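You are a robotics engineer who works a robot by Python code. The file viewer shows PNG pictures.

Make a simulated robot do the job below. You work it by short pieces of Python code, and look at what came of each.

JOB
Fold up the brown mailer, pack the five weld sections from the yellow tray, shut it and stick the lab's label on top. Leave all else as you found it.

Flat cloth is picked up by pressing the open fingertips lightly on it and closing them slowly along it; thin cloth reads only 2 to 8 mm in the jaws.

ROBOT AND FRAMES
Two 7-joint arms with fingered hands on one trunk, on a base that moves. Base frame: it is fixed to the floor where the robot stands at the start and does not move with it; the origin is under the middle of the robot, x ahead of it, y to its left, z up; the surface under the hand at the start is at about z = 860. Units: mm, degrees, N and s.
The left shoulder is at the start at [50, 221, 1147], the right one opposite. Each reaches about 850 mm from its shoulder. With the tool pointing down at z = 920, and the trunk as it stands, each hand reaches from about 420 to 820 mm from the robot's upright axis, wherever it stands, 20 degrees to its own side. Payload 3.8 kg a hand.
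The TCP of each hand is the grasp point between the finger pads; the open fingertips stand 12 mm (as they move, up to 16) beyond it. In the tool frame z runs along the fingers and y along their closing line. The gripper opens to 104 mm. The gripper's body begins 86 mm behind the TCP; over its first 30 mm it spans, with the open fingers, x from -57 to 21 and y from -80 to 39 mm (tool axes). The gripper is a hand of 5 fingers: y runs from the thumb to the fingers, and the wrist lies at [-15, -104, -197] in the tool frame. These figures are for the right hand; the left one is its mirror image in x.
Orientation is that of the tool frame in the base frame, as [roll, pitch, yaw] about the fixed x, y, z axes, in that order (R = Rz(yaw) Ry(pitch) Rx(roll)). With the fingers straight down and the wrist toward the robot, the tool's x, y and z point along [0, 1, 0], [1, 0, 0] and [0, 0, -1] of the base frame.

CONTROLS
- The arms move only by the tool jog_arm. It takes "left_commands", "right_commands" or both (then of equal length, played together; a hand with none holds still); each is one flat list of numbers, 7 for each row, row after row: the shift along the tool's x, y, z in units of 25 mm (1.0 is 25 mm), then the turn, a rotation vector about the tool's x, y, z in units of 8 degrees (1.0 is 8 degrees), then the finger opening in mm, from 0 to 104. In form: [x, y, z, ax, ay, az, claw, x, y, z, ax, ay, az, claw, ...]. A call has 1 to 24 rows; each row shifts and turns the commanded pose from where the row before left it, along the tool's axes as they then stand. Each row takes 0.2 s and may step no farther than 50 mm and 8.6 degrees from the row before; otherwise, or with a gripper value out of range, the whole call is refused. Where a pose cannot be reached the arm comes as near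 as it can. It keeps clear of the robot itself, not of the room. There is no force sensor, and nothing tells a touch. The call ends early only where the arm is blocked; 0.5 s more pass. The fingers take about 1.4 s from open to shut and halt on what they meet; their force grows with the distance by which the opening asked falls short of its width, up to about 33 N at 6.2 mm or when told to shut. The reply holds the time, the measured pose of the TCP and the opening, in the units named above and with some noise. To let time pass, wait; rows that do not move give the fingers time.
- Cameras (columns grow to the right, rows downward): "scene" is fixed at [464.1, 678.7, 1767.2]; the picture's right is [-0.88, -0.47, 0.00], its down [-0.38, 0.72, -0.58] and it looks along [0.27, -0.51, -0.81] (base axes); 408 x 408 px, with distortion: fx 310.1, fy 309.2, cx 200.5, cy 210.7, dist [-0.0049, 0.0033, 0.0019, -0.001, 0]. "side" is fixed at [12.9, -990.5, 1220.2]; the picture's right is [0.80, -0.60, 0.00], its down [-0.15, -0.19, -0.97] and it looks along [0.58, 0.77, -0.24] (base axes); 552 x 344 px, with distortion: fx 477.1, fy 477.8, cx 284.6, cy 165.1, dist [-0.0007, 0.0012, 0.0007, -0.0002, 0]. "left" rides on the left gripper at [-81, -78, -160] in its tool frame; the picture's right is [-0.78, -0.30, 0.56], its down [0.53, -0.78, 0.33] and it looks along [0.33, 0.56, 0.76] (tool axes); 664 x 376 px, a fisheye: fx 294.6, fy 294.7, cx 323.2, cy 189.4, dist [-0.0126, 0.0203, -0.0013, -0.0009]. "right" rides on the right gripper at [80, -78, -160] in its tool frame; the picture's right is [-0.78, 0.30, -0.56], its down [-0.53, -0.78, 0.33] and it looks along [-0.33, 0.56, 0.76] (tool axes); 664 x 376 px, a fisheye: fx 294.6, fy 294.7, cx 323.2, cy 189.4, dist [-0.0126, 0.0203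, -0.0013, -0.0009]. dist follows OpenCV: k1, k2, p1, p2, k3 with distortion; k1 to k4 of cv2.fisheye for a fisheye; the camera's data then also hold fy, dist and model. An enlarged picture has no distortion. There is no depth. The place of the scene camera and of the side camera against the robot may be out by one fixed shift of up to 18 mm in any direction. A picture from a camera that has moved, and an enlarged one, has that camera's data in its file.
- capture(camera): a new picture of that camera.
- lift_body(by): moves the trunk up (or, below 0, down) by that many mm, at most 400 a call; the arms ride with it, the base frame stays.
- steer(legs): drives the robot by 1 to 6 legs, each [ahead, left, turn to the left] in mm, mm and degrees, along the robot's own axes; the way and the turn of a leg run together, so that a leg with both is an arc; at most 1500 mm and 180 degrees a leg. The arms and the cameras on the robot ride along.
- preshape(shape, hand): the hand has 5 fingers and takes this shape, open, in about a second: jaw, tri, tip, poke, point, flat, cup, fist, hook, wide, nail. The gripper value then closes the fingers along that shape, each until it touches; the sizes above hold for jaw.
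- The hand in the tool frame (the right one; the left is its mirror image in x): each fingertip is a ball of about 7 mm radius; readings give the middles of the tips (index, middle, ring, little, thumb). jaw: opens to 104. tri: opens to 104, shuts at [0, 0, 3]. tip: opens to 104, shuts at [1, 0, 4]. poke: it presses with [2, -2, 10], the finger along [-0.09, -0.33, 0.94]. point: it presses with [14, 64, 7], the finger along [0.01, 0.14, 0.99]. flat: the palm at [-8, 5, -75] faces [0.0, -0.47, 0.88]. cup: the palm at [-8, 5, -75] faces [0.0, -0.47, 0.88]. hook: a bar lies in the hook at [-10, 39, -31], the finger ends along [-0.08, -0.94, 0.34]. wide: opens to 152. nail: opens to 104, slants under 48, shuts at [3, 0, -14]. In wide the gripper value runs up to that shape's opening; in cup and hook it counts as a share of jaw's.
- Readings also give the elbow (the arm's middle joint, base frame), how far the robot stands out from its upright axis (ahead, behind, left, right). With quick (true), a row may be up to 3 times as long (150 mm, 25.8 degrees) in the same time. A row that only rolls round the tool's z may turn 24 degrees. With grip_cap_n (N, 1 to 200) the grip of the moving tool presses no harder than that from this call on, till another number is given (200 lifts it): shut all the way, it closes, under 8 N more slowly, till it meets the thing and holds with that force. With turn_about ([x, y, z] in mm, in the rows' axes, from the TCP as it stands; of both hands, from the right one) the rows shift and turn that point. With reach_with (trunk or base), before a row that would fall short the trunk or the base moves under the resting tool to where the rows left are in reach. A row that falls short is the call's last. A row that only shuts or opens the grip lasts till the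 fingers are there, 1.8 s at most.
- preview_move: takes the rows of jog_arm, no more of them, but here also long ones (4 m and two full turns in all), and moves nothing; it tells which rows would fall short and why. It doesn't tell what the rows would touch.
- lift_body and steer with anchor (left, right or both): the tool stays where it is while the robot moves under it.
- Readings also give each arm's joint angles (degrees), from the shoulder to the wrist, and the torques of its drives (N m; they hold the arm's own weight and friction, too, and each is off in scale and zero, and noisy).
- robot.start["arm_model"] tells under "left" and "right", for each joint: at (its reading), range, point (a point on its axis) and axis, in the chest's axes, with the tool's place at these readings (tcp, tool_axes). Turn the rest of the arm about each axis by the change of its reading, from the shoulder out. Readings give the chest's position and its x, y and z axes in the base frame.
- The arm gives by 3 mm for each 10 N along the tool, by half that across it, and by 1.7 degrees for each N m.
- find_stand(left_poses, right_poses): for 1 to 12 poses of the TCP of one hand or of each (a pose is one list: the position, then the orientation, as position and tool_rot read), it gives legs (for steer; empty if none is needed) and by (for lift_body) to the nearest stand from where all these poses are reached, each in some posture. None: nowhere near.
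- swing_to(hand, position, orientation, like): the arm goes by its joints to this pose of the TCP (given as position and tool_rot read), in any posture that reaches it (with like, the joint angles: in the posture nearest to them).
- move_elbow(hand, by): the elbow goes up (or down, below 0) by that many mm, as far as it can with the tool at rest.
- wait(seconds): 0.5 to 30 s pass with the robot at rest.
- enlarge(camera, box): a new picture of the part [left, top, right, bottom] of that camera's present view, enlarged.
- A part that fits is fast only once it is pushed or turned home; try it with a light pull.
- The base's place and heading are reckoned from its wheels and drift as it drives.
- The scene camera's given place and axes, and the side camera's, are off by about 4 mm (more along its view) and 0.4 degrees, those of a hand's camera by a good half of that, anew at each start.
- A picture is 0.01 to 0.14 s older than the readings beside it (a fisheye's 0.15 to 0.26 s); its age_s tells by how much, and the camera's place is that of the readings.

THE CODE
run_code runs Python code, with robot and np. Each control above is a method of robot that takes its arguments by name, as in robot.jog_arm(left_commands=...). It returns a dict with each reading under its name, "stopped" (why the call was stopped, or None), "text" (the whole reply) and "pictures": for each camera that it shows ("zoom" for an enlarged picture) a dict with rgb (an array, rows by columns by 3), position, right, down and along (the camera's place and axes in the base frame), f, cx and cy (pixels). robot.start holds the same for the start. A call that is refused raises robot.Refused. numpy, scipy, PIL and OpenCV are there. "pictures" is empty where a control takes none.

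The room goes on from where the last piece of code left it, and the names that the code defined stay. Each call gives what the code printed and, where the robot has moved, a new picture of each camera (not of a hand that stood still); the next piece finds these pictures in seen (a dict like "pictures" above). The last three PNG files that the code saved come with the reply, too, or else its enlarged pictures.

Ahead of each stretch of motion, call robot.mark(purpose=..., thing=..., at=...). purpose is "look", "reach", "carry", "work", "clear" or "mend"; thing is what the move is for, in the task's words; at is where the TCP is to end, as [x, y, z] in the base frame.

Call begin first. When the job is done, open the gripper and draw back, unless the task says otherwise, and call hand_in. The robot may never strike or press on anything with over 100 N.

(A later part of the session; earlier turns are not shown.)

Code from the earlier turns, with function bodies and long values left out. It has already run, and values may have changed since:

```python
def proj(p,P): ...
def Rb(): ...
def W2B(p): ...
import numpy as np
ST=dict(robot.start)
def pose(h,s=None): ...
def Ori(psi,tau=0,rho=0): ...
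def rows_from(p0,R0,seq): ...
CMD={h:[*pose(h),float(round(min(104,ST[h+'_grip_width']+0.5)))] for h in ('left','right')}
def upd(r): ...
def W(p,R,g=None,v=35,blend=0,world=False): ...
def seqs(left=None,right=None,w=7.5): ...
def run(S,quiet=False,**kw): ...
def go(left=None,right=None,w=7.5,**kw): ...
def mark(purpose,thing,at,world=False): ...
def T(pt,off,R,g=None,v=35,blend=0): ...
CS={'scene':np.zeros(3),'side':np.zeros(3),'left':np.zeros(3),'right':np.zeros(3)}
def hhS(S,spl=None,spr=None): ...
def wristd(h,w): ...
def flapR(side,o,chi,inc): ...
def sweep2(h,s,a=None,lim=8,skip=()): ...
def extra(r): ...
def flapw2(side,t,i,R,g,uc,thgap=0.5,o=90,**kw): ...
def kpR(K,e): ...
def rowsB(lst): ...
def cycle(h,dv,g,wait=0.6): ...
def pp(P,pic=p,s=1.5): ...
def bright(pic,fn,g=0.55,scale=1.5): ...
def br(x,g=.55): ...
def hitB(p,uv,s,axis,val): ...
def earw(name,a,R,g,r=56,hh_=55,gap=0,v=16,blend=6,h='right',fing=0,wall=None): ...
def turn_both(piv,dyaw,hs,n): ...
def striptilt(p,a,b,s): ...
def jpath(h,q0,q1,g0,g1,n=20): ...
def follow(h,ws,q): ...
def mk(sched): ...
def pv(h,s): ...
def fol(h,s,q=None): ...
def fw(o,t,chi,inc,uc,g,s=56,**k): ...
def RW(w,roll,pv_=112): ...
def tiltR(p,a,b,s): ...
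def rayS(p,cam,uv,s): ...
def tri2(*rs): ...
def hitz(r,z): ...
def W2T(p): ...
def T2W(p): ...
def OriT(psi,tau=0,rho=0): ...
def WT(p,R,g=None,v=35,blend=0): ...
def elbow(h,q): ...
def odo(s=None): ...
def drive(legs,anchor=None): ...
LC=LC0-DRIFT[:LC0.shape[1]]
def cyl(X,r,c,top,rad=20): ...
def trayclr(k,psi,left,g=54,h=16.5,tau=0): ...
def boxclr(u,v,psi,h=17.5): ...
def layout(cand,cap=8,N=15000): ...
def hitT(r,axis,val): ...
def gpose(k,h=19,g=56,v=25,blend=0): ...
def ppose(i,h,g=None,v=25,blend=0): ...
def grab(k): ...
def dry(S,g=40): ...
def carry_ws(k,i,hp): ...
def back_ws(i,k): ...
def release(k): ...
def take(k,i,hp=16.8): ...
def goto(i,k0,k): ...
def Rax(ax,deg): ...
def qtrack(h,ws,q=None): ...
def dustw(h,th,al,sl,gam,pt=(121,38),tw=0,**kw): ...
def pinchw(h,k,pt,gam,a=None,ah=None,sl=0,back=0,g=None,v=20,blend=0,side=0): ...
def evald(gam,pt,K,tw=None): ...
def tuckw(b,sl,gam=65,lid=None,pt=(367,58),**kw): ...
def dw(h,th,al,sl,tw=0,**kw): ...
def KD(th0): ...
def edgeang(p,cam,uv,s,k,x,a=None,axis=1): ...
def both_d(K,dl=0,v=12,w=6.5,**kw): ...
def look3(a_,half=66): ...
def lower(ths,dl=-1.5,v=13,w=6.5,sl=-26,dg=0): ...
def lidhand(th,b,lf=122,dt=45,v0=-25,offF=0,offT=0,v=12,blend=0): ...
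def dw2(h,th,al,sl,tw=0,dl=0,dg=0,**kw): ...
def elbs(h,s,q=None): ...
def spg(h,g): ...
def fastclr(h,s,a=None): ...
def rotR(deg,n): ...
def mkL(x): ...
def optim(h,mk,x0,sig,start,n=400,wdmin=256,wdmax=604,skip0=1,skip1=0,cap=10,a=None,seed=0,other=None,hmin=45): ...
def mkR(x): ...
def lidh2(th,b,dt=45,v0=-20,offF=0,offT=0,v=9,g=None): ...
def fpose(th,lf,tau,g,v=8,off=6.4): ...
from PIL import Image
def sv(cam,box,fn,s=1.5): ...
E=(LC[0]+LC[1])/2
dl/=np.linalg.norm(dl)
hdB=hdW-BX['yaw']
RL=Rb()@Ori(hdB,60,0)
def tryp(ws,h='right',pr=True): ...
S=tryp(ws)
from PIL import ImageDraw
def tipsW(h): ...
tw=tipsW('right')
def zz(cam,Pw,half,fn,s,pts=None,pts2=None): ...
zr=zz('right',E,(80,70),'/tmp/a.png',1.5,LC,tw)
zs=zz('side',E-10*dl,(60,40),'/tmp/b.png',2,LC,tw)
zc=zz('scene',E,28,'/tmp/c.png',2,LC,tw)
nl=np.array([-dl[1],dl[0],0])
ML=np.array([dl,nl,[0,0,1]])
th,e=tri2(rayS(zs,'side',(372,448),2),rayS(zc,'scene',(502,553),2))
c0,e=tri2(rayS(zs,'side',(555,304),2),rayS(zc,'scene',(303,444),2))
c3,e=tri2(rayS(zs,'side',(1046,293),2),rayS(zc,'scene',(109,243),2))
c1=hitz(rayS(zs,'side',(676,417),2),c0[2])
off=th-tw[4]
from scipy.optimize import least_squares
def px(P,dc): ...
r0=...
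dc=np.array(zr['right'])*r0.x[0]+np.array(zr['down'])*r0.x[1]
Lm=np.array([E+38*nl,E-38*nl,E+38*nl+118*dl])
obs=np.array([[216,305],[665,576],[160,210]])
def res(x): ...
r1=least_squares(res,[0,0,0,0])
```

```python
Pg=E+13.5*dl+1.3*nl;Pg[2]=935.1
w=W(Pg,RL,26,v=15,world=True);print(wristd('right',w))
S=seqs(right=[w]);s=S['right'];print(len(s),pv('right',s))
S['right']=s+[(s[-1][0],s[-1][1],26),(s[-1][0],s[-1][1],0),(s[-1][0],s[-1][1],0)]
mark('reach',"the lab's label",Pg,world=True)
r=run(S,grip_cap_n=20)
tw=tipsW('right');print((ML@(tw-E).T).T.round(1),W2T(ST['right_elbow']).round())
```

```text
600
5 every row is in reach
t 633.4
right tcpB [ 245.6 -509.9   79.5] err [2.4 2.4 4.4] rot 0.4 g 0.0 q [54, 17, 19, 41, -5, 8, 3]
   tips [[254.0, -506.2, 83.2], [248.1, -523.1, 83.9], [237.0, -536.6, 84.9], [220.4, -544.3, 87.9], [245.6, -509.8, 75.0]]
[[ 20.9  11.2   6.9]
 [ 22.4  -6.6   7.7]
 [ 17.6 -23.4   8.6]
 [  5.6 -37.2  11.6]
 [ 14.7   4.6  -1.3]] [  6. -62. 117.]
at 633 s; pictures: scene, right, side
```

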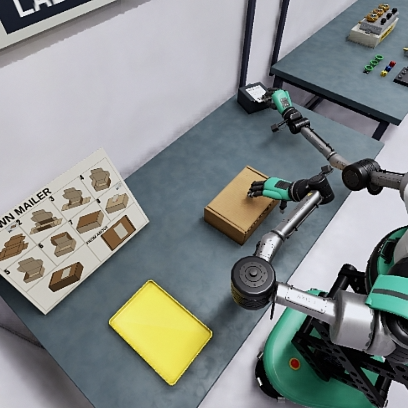

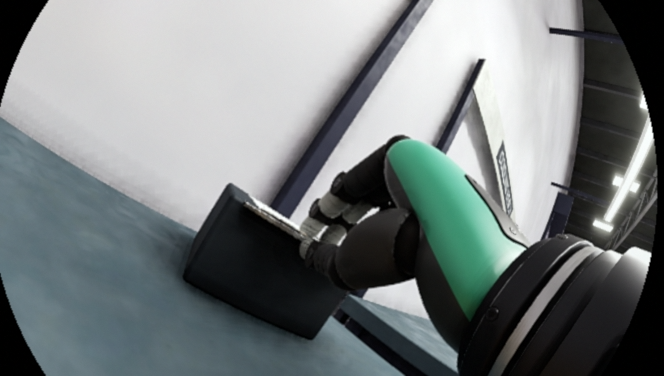

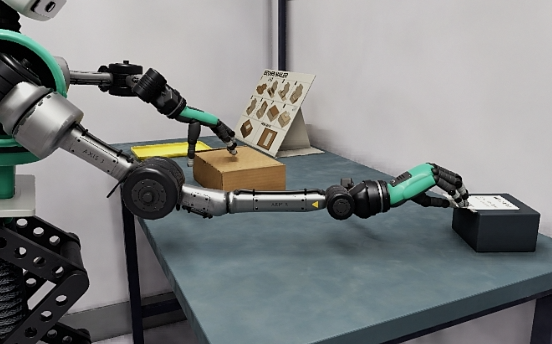

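```python
zr=zz('right',E+10*dl,(80,70),'/tmp/a.png',1.3)
zs=zz('side',E+35*dl,(60,40),'/tmp/b.png',2)
zc=zz('scene',E+20*dl,28,'/tmp/c.png',1.6)
```

```text
at 633 s; pictures: a.png, b.png, c.png
```

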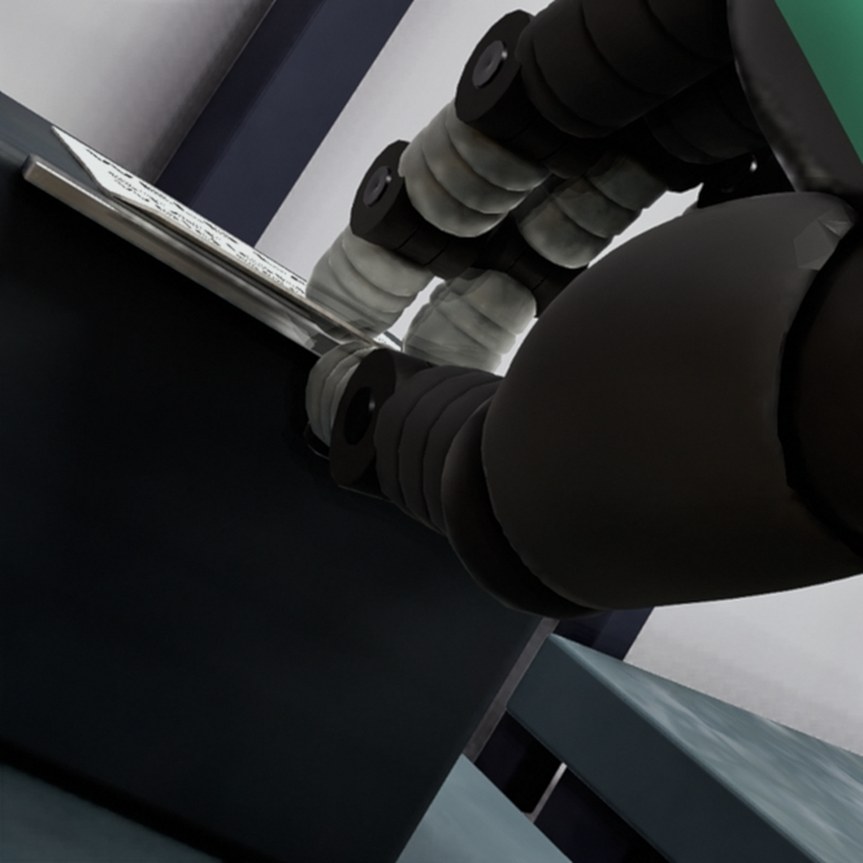

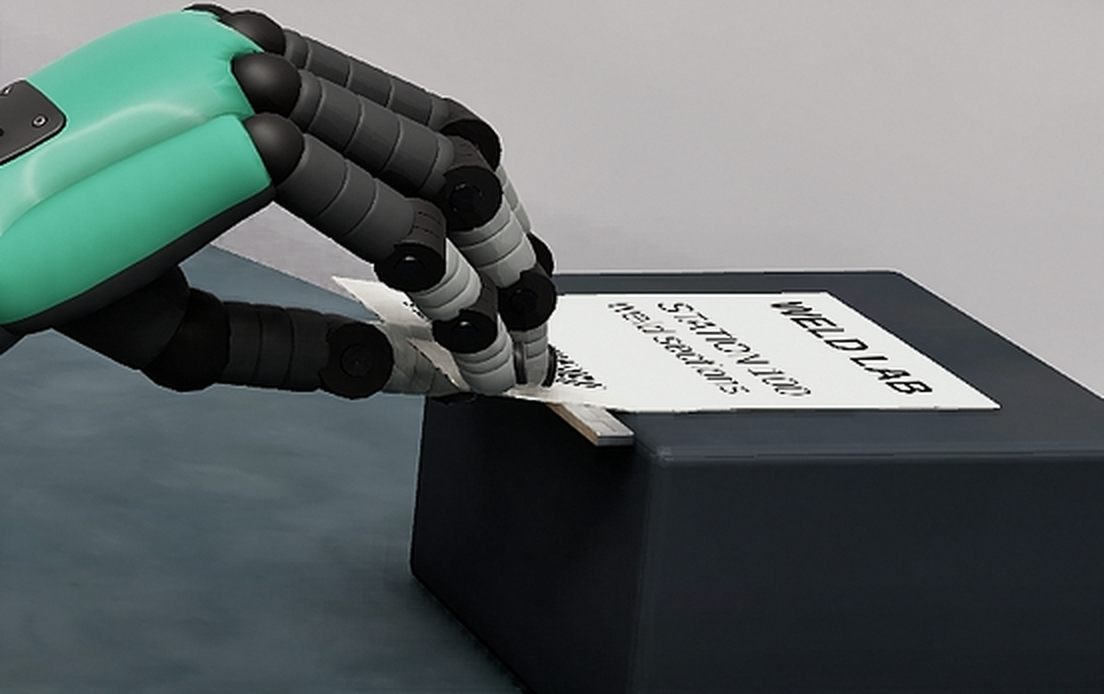

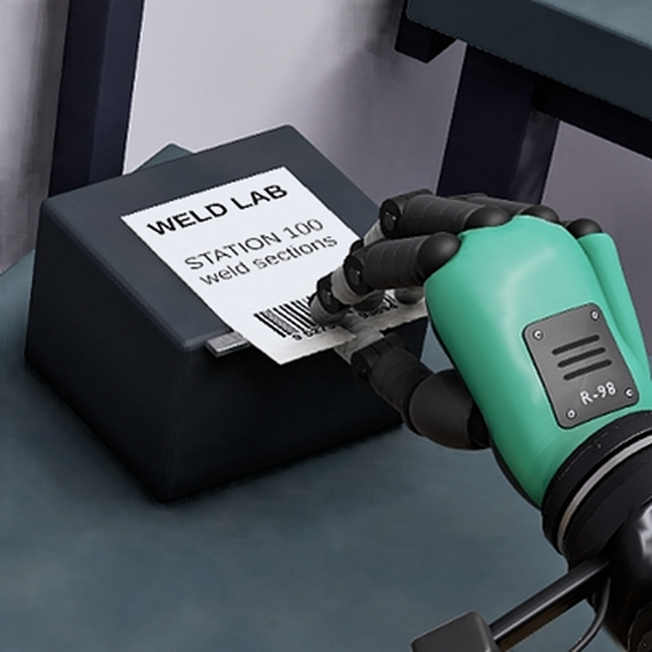

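```python
import time;time.sleep(1.0)
r=robot.capture(camera='right');upd(r) if 'right_position' in r else None
print(r.get('right_fingertips'),r.get('right_grip_width'))
zr=zz('right',E+10*dl,(80,70),'/tmp/a.png',1.3)
zs=zz('side',E+25*dl,(46,29),'/tmp/b.png',2)
zc=zz('scene',E+20*dl,28,'/tmp/c.png',1.6)
```

```text
None None
at 633 s; pictures: a.png, b.png, c.png
```

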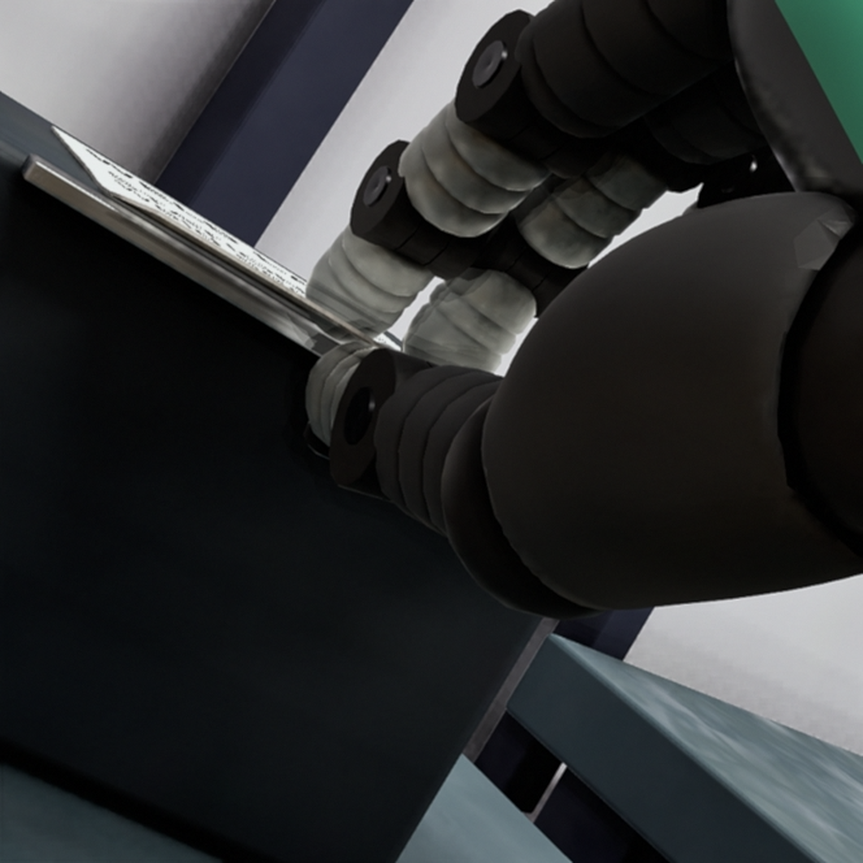

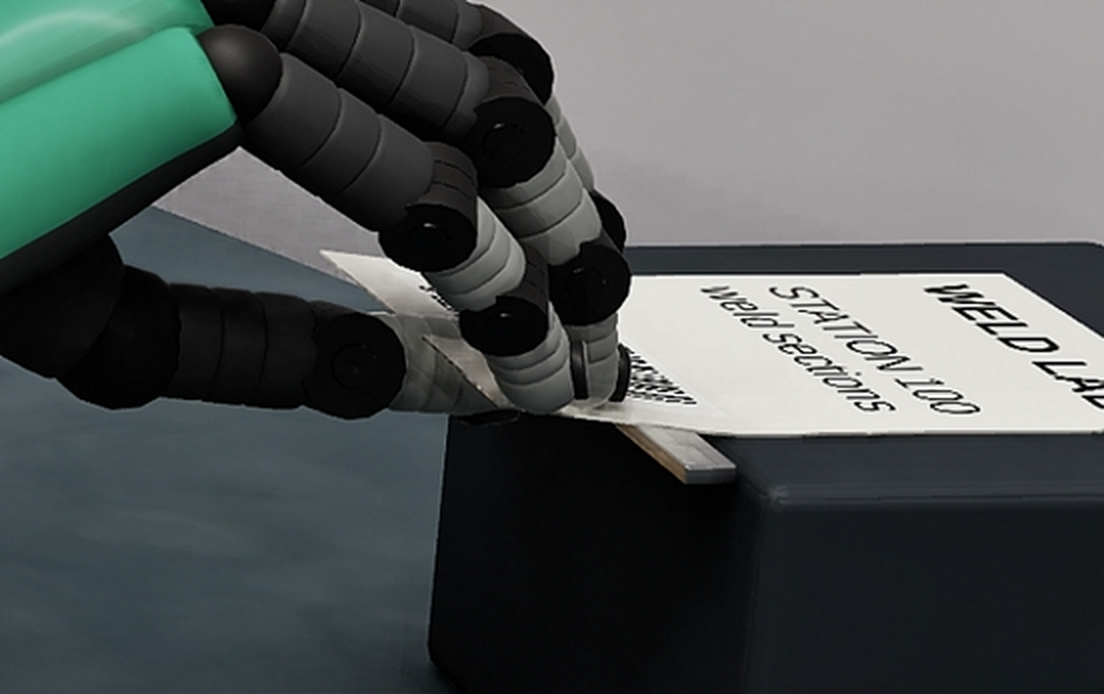

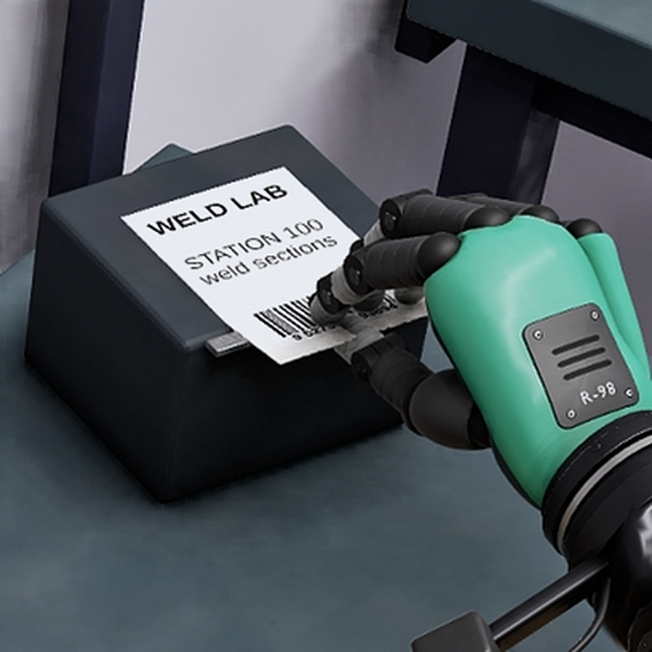

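```python
pd=np.cos(np.radians(72))*dl+[0,0,np.sin(np.radians(72))]
w=W(Pg+32*pd,RL,0,v=7,world=True);print(wristd('right',w))
mark('work',"the lab's label",Pg+70*pd,world=True)
r=go(right=[w])
tw=tipsW('right');print((ML@(tw-E).T).T.round(1),ST['right_joint torques'])
zr=zz('right',E+10*dl+[0,0,15],(80,70),'/tmp/a.png',1.3)
zs=zz('side',E+45*dl+[0,0,10],(60,40),'/tmp/b.png',2)
zc=zz('scene',E+20*dl,28,'/tmp/c.png',1.6)
```

```text
602
t 635.0
right tcpB [ 253.4 -514.8  105. ] err [ 1.2  1.5 -0.5] rot 0.3 g 0.0 q [57, 18, 18, 42, -5, 4, 3]
   tips [[261.6, -512.6, 108.3], [254.9, -527.1, 108.7], [241.8, -539.2, 106.1], [228.2, -549.1, 113.5], [252.0, -515.3, 101.5]]
[[ 30.4   8.5  32.1]
 [ 30.2  -7.5  32.5]
 [ 23.1 -23.8  29.8]
 [ 14.7 -38.5  37.2]
 [ 22.7   2.2  25.2]] [17.08, 4.38, -0.4, 8.12, -0.1, 1.34, -0.05]
at 635 s; pictures: scene, right, side, a.png, b.png, c.png
```

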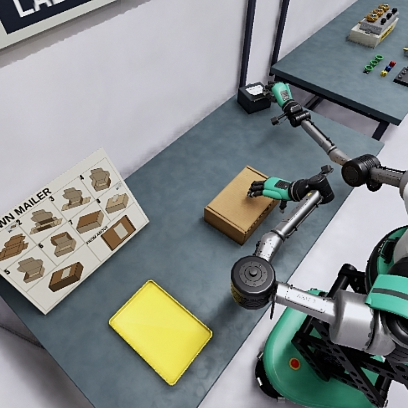

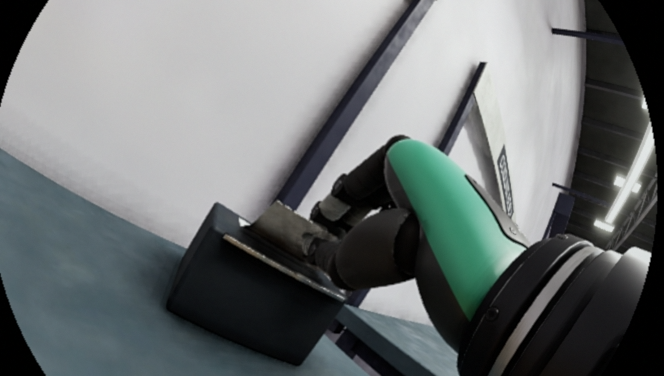

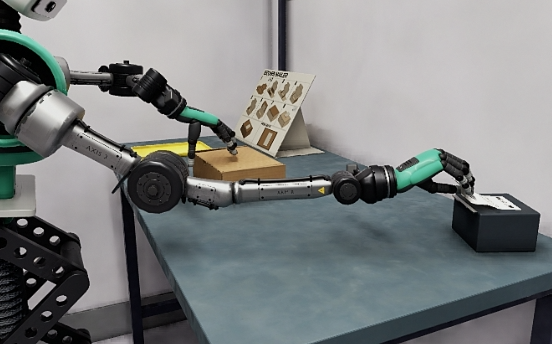

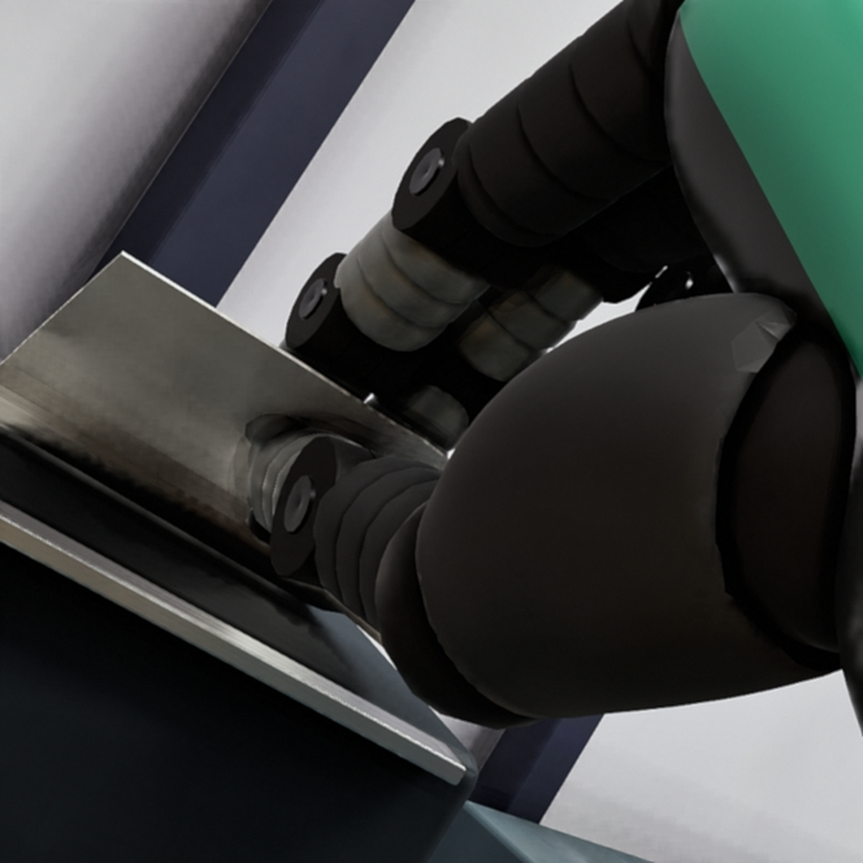

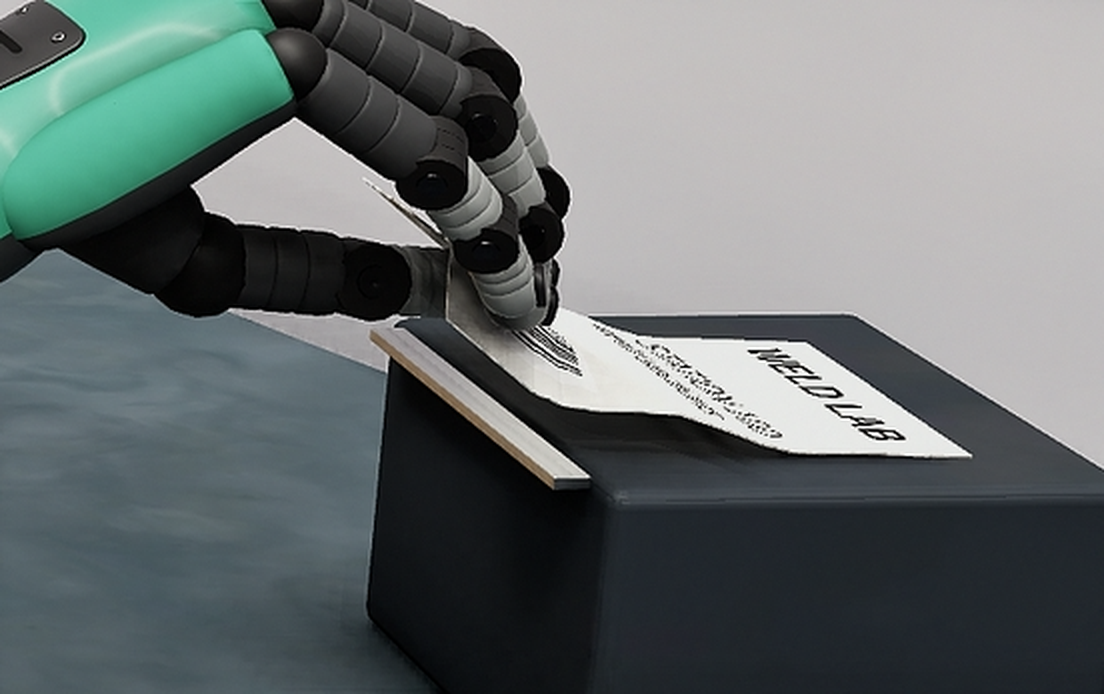

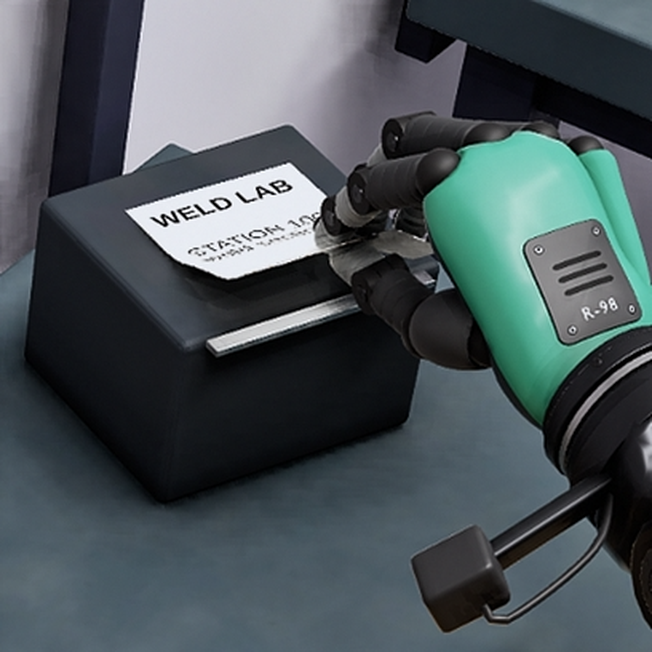

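```python
P1=Pg+32*pd
ws=[W(P1+[0,0,45]-8*dl,RL,0,v=12,blend=1,world=True),W(P1+[0,0,85]-55*dl+25*nl,Rb()@Ori(hdB+3,63,0),0,v=18,world=True)]
S=tryp(ws)
mark('carry',"the lab's label",[-45,-20,125])
r=run(S)
tw=tipsW('right');Pc=tw[4]
print((ML@(tw-E).T).T.round(1))
zr=zz('right',Pc+20*dl+[0,0,-25],(120,110),'/tmp/a.png',1.3)
zs=zz('side',Pc+25*dl+[0,0,-30],(70,50),'/tmp/b.png',2)
zc=zz('scene',Pc+20*dl+[0,0,-20],32,'/tmp/c.png',1.6)
```

```text
[ 251. -516.  112.] 0 [55, 18, 17, 44, -5, 3, 4, 0] [8, -65, 122] 597
[ 249. -515.  122.] 0 [55, 18, 17, 47, -4, 0, 4, 0] [8, -65, 122] 592
[ 248. -514.  133.] 0 [54, 19, 16, 50, -4, -2, 5, 0] [4, -69, 120] 588
[ 246. -514.  144.] 0 [54, 19, 16, 52, -4, -4, 5, 0] [4, -69, 120] 583
[ 241. -508.  155.] 0 [52, 19, 16, 57, -4, -6, 5, 0] [-2, -69, 112] 575
[ 233. -498.  165.] 0 [49, 18, 15, 62, -3, -9, 5, 0] [-10, -64, 100] 562
[ 225. -487.  175.] 0 [47, 18, 15, 67, -2, -11, 6, 0] [-17, -64, 93] 549
[ 217. -477.  185.] 0 [45, 18, 15, 72, -2, -13, 6, 0] [-24, -65, 86] 537
[ 212. -471.  191.] 0 [44, 17, 15, 75, -1, -14, 6, 0] [-26, -60, 82] 530
t 637.8
right tcpB [ 214.  -470.   190.7] err [2.  1.2 0.2] rot 0.4 g 0.0 q [44, 17, 15, 74, -1, -14, 5]
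   tips [[222.8, -466.2, 194.1], [216.0, -482.2, 194.8], [203.0, -494.4, 190.2], [190.3, -505.5, 198.8], [214.3, -470.3, 186.6]]
[[-23.8  35.2 117.8]
 [-23.5  17.9 118.5]
 [-30.5   1.4 114. ]
 [-37.7 -13.8 122.5]
 [-29.9  28.  110.3]]
at 638 s; pictures: scene, right, side, a.png, b.png, c.png
```

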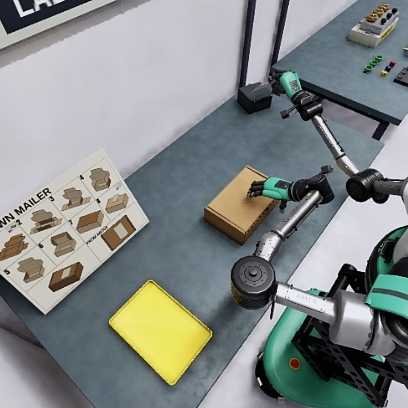

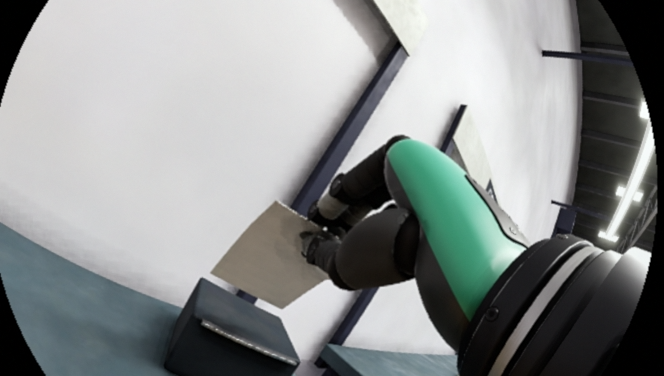

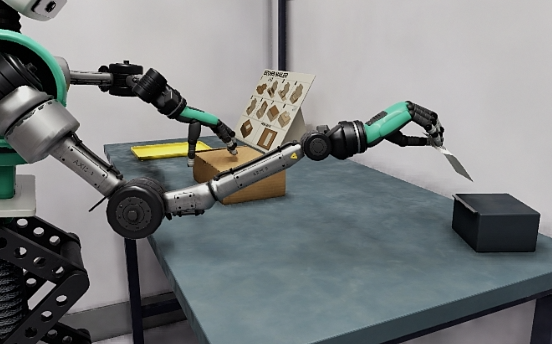

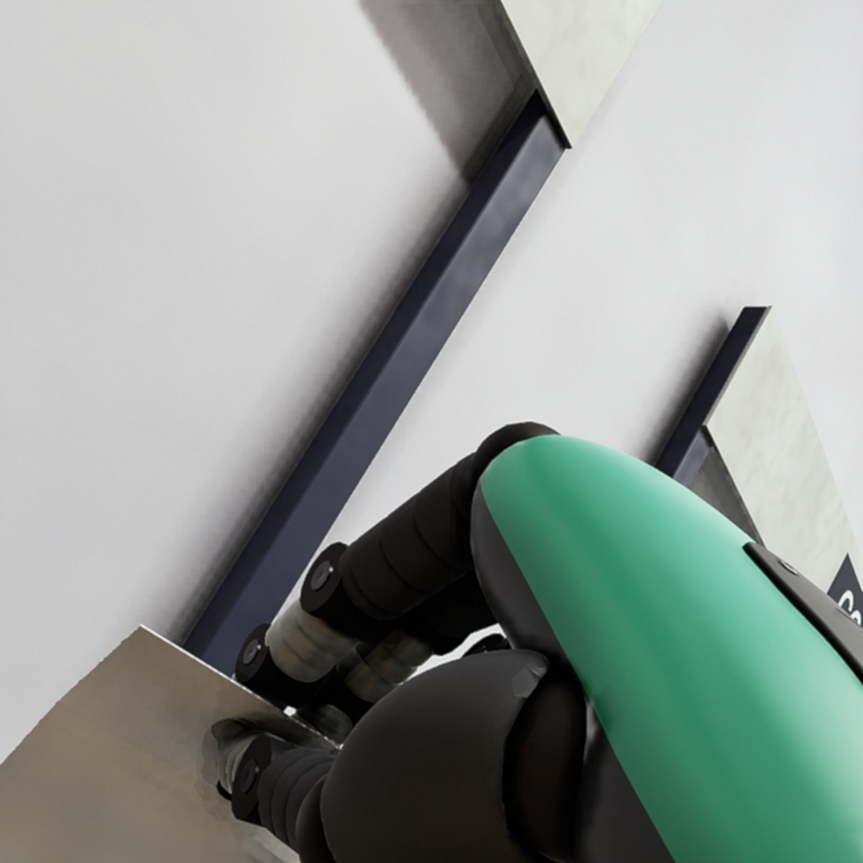

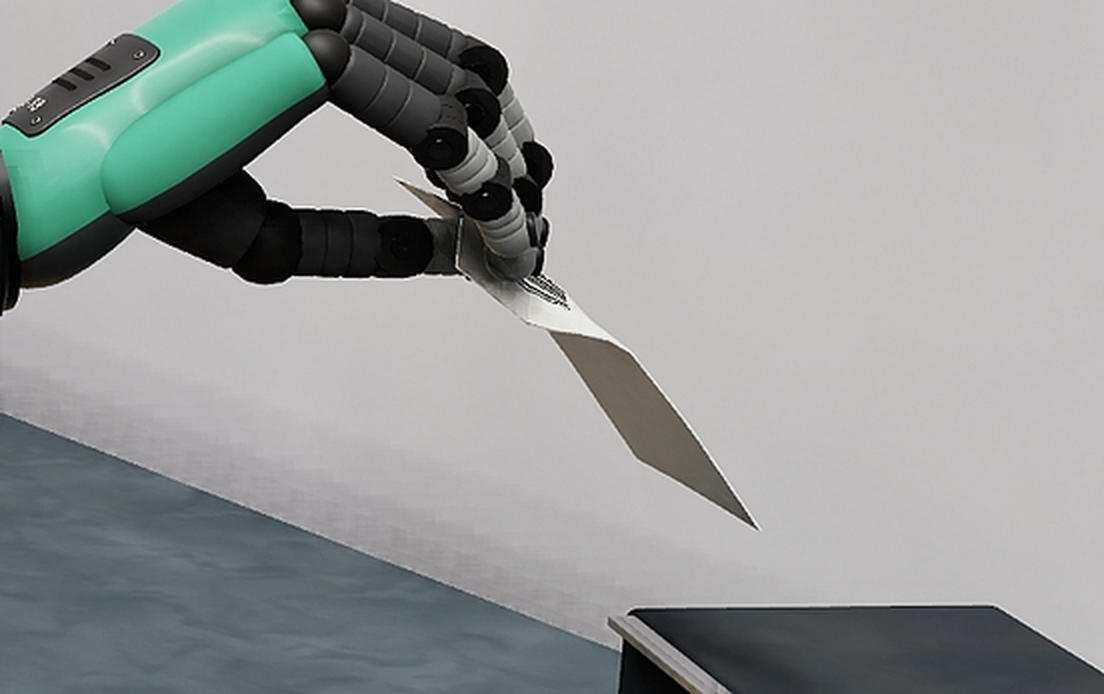

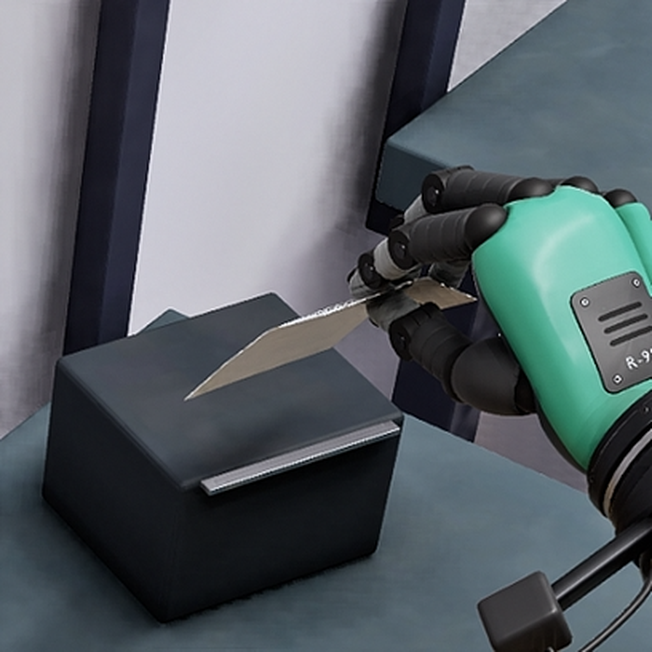

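```python
p=robot.enlarge(camera='right',box=[195,185,345,320])['pictures']['zoom'];zr=p
Image.fromarray(p['rgb']).resize((int(p['rgb'].shape[1]*1.3),int(p['rgb'].shape[0]*1.3)),Image.LANCZOS).save('/tmp/a.png');print(p['rgb'].shape)
pr,Rr=pose('right')
for nm,a,b in (('FL',(638,458),(186,400)),('FR',(759,529),(332,347)),('NR',(458,218),(477,299))):
    x,e=tri2(rayS(zs,'side',a,2),rayS(zc,'scene',b,1.6));x=x-off;print(nm,e,(Rr.T@(x-pr)).round(1),(ML@(x-pr)).round(1),proj(seen['right'],x).round())
```

```text
(664, 664, 3)
FL [2.0, 2.0] [ 38.7 -34.4  94.3] [ 66.3  41.5 -73.8] [[212. 276.]]
FR [2.2, 2.2] [-37.5 -34.3  92.6] [ 68.6 -34.6 -72.5] [[286. 312.]]
NR [2.8, 2.8] [-27.9  -4.4 -19.1] [-17.6 -28.8   5. ] [[368. 264.]]
at 638 s; pictures: a.png
```

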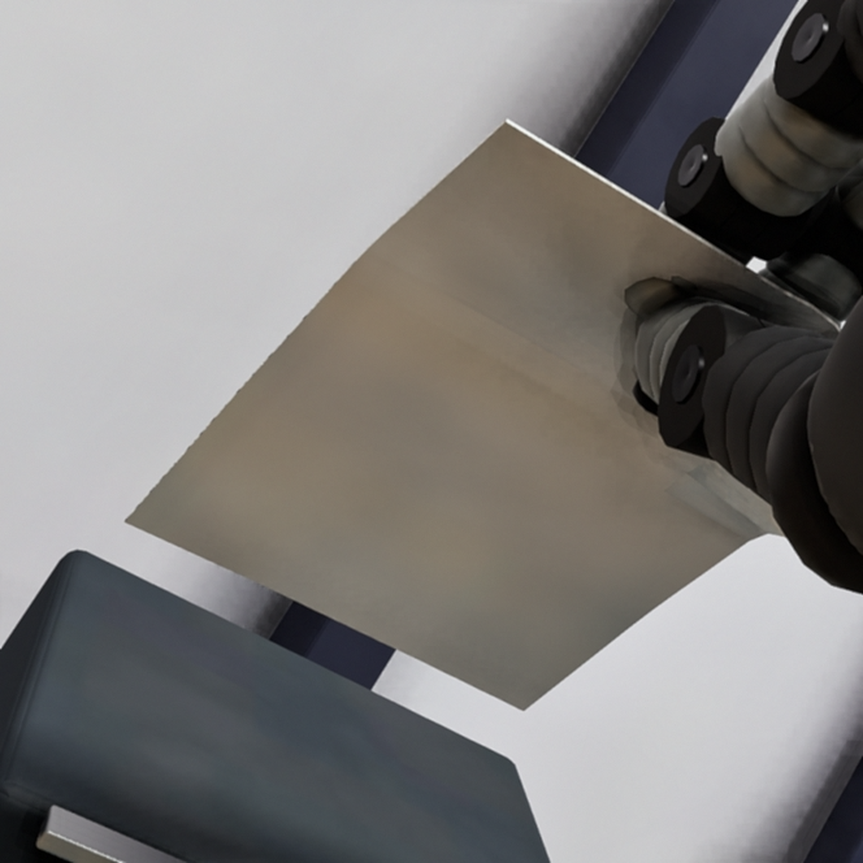

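```python
FE=np.array([0.6,-34.4,93.5])
tauP=68
RP=Ori(1,tauP,0)
wr=T([58,-20,80+28],FE,RP,0,v=30)
print(W2B(wr['p']).round(1),wristd('right',wr))
wsR=[W([110,-290,200],Ori(-12,65,0),0,v=42,blend=1),W([5,-90,192],Ori(-1,67,0),0,v=42,blend=1),wr]
S=tryp(wsR)
print(pv('right',S['right'][:24]))
for psi in (-70,-90):
    wsL=[W([-66,-15,122],Ori(-4,9,0),96,v=22,blend=1),W([48,95,128],Ori(psi,5,0),40,v=30)]
    S=tryp(wsL,'left');print(pv('left',S['left'][:24]))
```

```text
[-15.8 -21.9 174.9] 327
[ 201. -452.  192.] 0 [41, 15, 15, 80, -1, -16, 5, 0] [-36, -50, 70] 513
[ 181. -416.  193.] 0 [36, 12, 15, 89, -2, -19, 5, 0] [-54, -36, 52] 483
[ 161. -380.  195.] 0 [31, 9, 14, 98, -3, -22, 5, 0] [-74, -21, 36] 454
[ 141. -345.  197.] 0 [27, 6, 13, 105, -5, -24, 5, 0] [-92, -6, 25] 427
[ 121. -309.  199.] 0 [24, 2, 11, 111, -6, -25, 4, 0] [-106, 15, 17] 401
[ 101. -273.  199.] 0 [20, -1, 8, 117, -9, -26, 4, 0] [-125, 32, 9] 378
[  82. -237.  198.] 0 [16, -5, 5, 121, -11, -26, 3, 0] [-145, 53, 5] 358
[  63. -201.  196.] 0 [12, -8, 1, 125, -13, -25, 2, 0] [-166, 70, 2] 341
[  44. -164.  195.] 0 [7, -12, -4, 128, -17, -24, 1, 0] [-191, 92, 3] 327
[  25. -128.  194.] 0 [3, -15, -9, 130, -20, -22, 0, 0] [-211, 109, 7] 316
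[  6. -92. 192.] 0 [-2, -19, -15, 132, -24, -20, -1, 0] [-236, 130, 14] 309
[ -3. -64. 185.] 0 [-6, -22, -19, 131, -28, -16, -2, 0] [-254, 146, 23] 314
[-11. -37. 179.] 0 [-9, -23, -23, 129, -41, -13, 9, 0] [-268, 152, 28] 322
[-16. -22. 175.] 0 [-10, -23, -25, 128, -51, -12, 18, 0] [-273, 153, 29] 327
every row is in reach
[-70. -21. 103.] 96 [93, 23, -87, 118, 40, -94, 90, 0] [53, 564, 266] 370
[-66. -15. 122.] 96 [94, 26, -85, 119, 43, -92, 85, 0] [48, 579, 273] 368
[-54.  -3. 123.] 90 [94, 31, -84, 119, 45, -84, 77, 0] [37, 602, 274] 366
[-42.   8. 123.] 84 [94, 35, -84, 119, 48, -76, 68, 0] [27, 620, 274] 370
[-30.  20. 124.] 78 [94, 39, -83, 117, 52, -69, 57, 0] [16, 637, 276] 377
[-18.  31. 125.] 72 [94, 42, -82, 114, 59, -62, 45, 0] [7, 650, 277] 389
[ -6.  43. 125.] 67 [94, 44, -82, 110, 67, -57, 32, 0] [1, 658, 277] 405
[  6.  54. 126.] 61 [93, 44, -81, 105, 76, -54, 17, 0] [1, 658, 274] 425
[ 18.  66. 126.] 55 [93, 44, -80, 100, 86, -54, 2, 0] [1, 658, 274] 447
[ 30.  77. 127.] 49 [92, 43, -79, 93, 95, -56, -13, 0] [4, 654, 270] 471
[ 41.  89. 128.] 43 [91, 41, -77, 85, 102, -60, -27, 0] [10, 646, 267] 496
[ 48.  95. 128.] 40 [91, 39, -76, 81, 105, -63, -34, 0] [15, 638, 266] 511
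every row is in reach
[-70. -21. 104.] 96 [93, 23, -87, 118, 40, -94, 90, 0] [53, 564, 266] 370
[-65. -14. 122.] 95 [94, 26, -85, 119, 43, -91, 85, 0] [48, 579, 273] 367
[-55.  -4. 123.] 91 [94, 31, -84, 120, 45, -83, 76, 0] [37, 602, 274] 365
[-45.   5. 123.] 86 [94, 35, -84, 119, 48, -75, 67, 0] [27, 620, 274] 367
[-36.  14. 124.] 81 [94, 39, -83, 117, 53, -68, 56, 0] [16, 637, 276] 374
[-26.  24. 124.] 76 [94, 42, -83, 115, 59, -61, 44, 0] [7, 650, 276] 385
[-16.  33. 125.] 71 [94, 43, -82, 111, 67, -56, 30, 0] [4, 654, 277] 400
[ -6.  43. 125.] 67 [93, 44, -82, 107, 77, -53, 15, 0] [1, 658, 273] 419
[  4.  52. 126.] 62 [93, 44, -80, 101, 87, -53, 0, 0] [1, 658, 274] 440
[ 13.  62. 126.] 57 [92, 43, -79, 95, 96, -55, -16, 0] [4, 654, 270] 463
[ 23.  71. 127.] 52 [91, 40, -77, 88, 104, -60, -29, 0] [13, 642, 266] 487
[ 33.  80. 127.] 47 [91, 37, -75, 80, 109, -66, -42, 0] [21, 629, 266] 513
[ 43.  90. 128.] 43 [91, 34, -74, 71, 113, -73, -53, 0] [29, 616, 266] 539
[ 48.  95. 128.] 40 [91, 31, -73, 66, 115, -77, -59, 0] [36, 603, 266] 553
every row is in reach
at 638 s; pictures: scene, side
```

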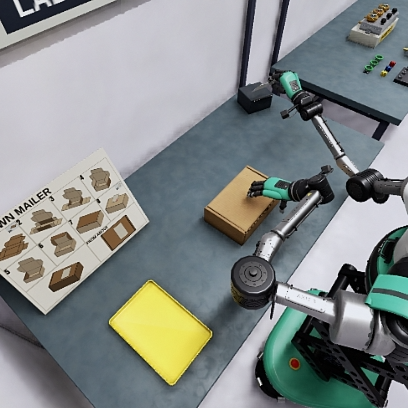

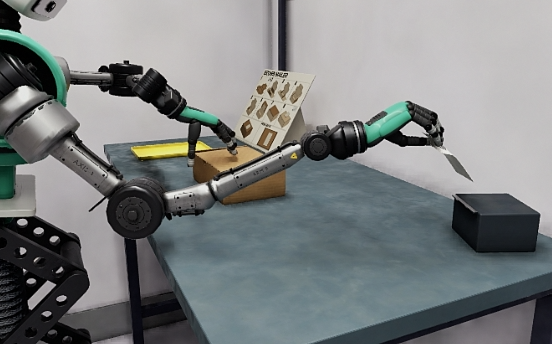

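```python
wend=W([-38,-21,97],Ori(1,60,0),0,v=40)
wout=W([-110,-21,112],Ori(1,58,0),20,v=40)
S=seqs(right=wsR+[wend,wout]);print(len(S['right']));print(robot.preview_move(right_commands=rows_from(CMD['right'][0],CMD['right'][1],S['right']))['text'][:900])
print([ (f,e) for f,e in zip(fol('right',S['right']),elbs('right',S['right']))][-6:])
wsL=[W([-66,-15,122],Ori(-4,9,0),96,v=22,blend=1),W([48,95,128],Ori(-80,5,0),40,v=30)]
S=seqs(left=wsL,right=wsR);print(len(S['left']),len(S['right']),hhS(S))
print(wristd('left',W([45,-20,90],Ori(-80,0,0))),wristd('left',W([45,-20,90],Ori(-70,0,0))),wristd('left',W([45,-20,90],Ori(-60,0,0))))
print(W2T(ST['right_elbow']))
```

```text
18
every row is in reach
right fingertips at the last pose, as now bent (base frame): [[523.0, 33.0, 974.0], [520.0, 17.0, 974.0], [509.0, 2.0, 971.0], [499.0, -11.0, 980.0], [515.0, 29.0, 967.0]]
[([-9, -23, -23, 129, -41, -13, 9, 0], [-268, 152, 28]), ([-12, -23, -25, 128, -52, -11, 19, 0], [-282, 153, 32]), ([-17, -23, -25, 127, -55, -10, 22, 0], [-304, 152, 38]), ([-22, -23, -26, 129, -57, -9, 24, 0], [-326, 152, 47]), ([-32, -23, -31, 135, -61, -8, 24, 0], [-367, 153, 71]), ([-38, -23, -35, 138, -67, -6, 27, 0], [-389, 154, 89])]
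14 14 (76.4, 'idx2', 'idx3', 13)
551 534 519
[-25.15187908 -59.99818363  82.1       ]
at 638 s; pictures: scene, side
```

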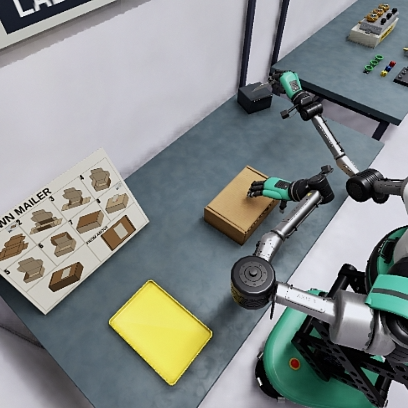

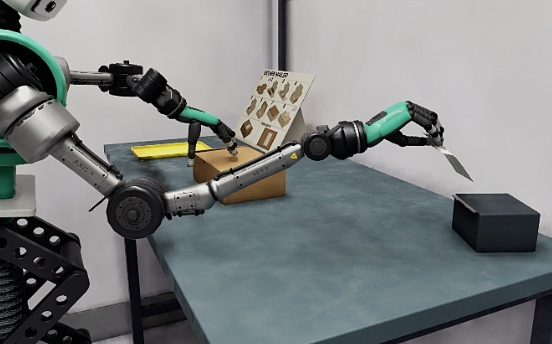

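```python
mark('carry',"the lab's label",W2B(wr['p']))
r=run(S)
print(W2T(ST['right_elbow']).round(),W2T(ST['left_elbow']).round())
```

```text
t 641.2
left tcpB [ 50.5  95.9 128.3] err [2.5 0.9 0.3] rot 0.5 g 40.2 q [90, 35, -72, 72, 110, -71, -48]
   tips [[49.6, 67.9, 126.1], [65.3, 71.1, 126.4], [83.0, 73.9, 129.4], [96.2, 75.7, 142.3], [45.5, 123.4, 122.4]]
right tcpB [-12.7 -19.2 171.9] err [ 3.   2.7 -3. ] rot 0.4 g 0.0 q [12, 11, -39, 127, -65, -45, 58]
   tips [[-8.5, -17.2, 175.3], [-6.7, -29.8, 176.5], [-13.9, -46.0, 171.2], [-22.3, -61.0, 179.0], [-12.0, -21.8, 166.1]]
[-175.  -11.    1.] [ 26. 618. 262.]
at 641 s; pictures: scene, right, left, side
```

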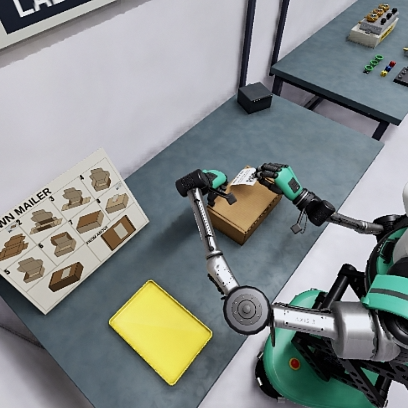

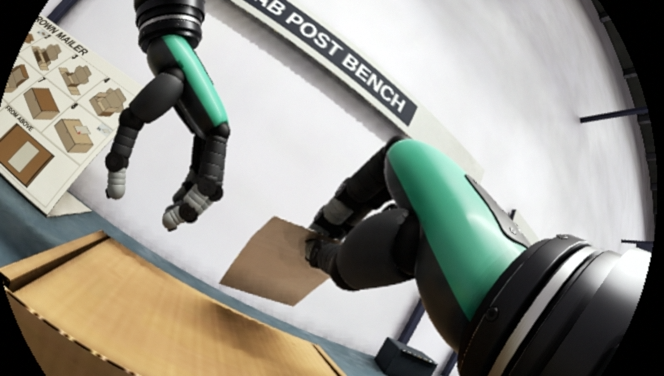

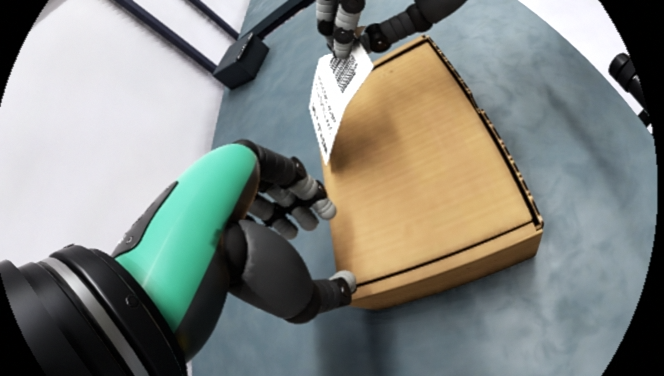

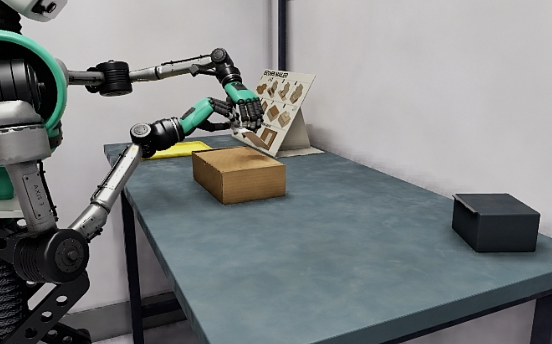

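```python
def sv(cam,box,fn,s=1.5):
    p=robot.enlarge(camera=cam,box=box)['pictures']['zoom']
    im=Image.fromarray(p['rgb']);im=im.resize((int(im.width*s),int(im.height*s)),Image.LANCZOS);im.save(fn);return p
zr=sv('right',[205,190,345,330],'/tmp/a.png',1.3)
zl=sv('left',[265,15,425,175],'/tmp/b.png',1.3)
zs=sv('side',[180,100,300,210],'/tmp/c.png',1.8)
```

```text
at 641 s; pictures: a.png, b.png, c.png
```

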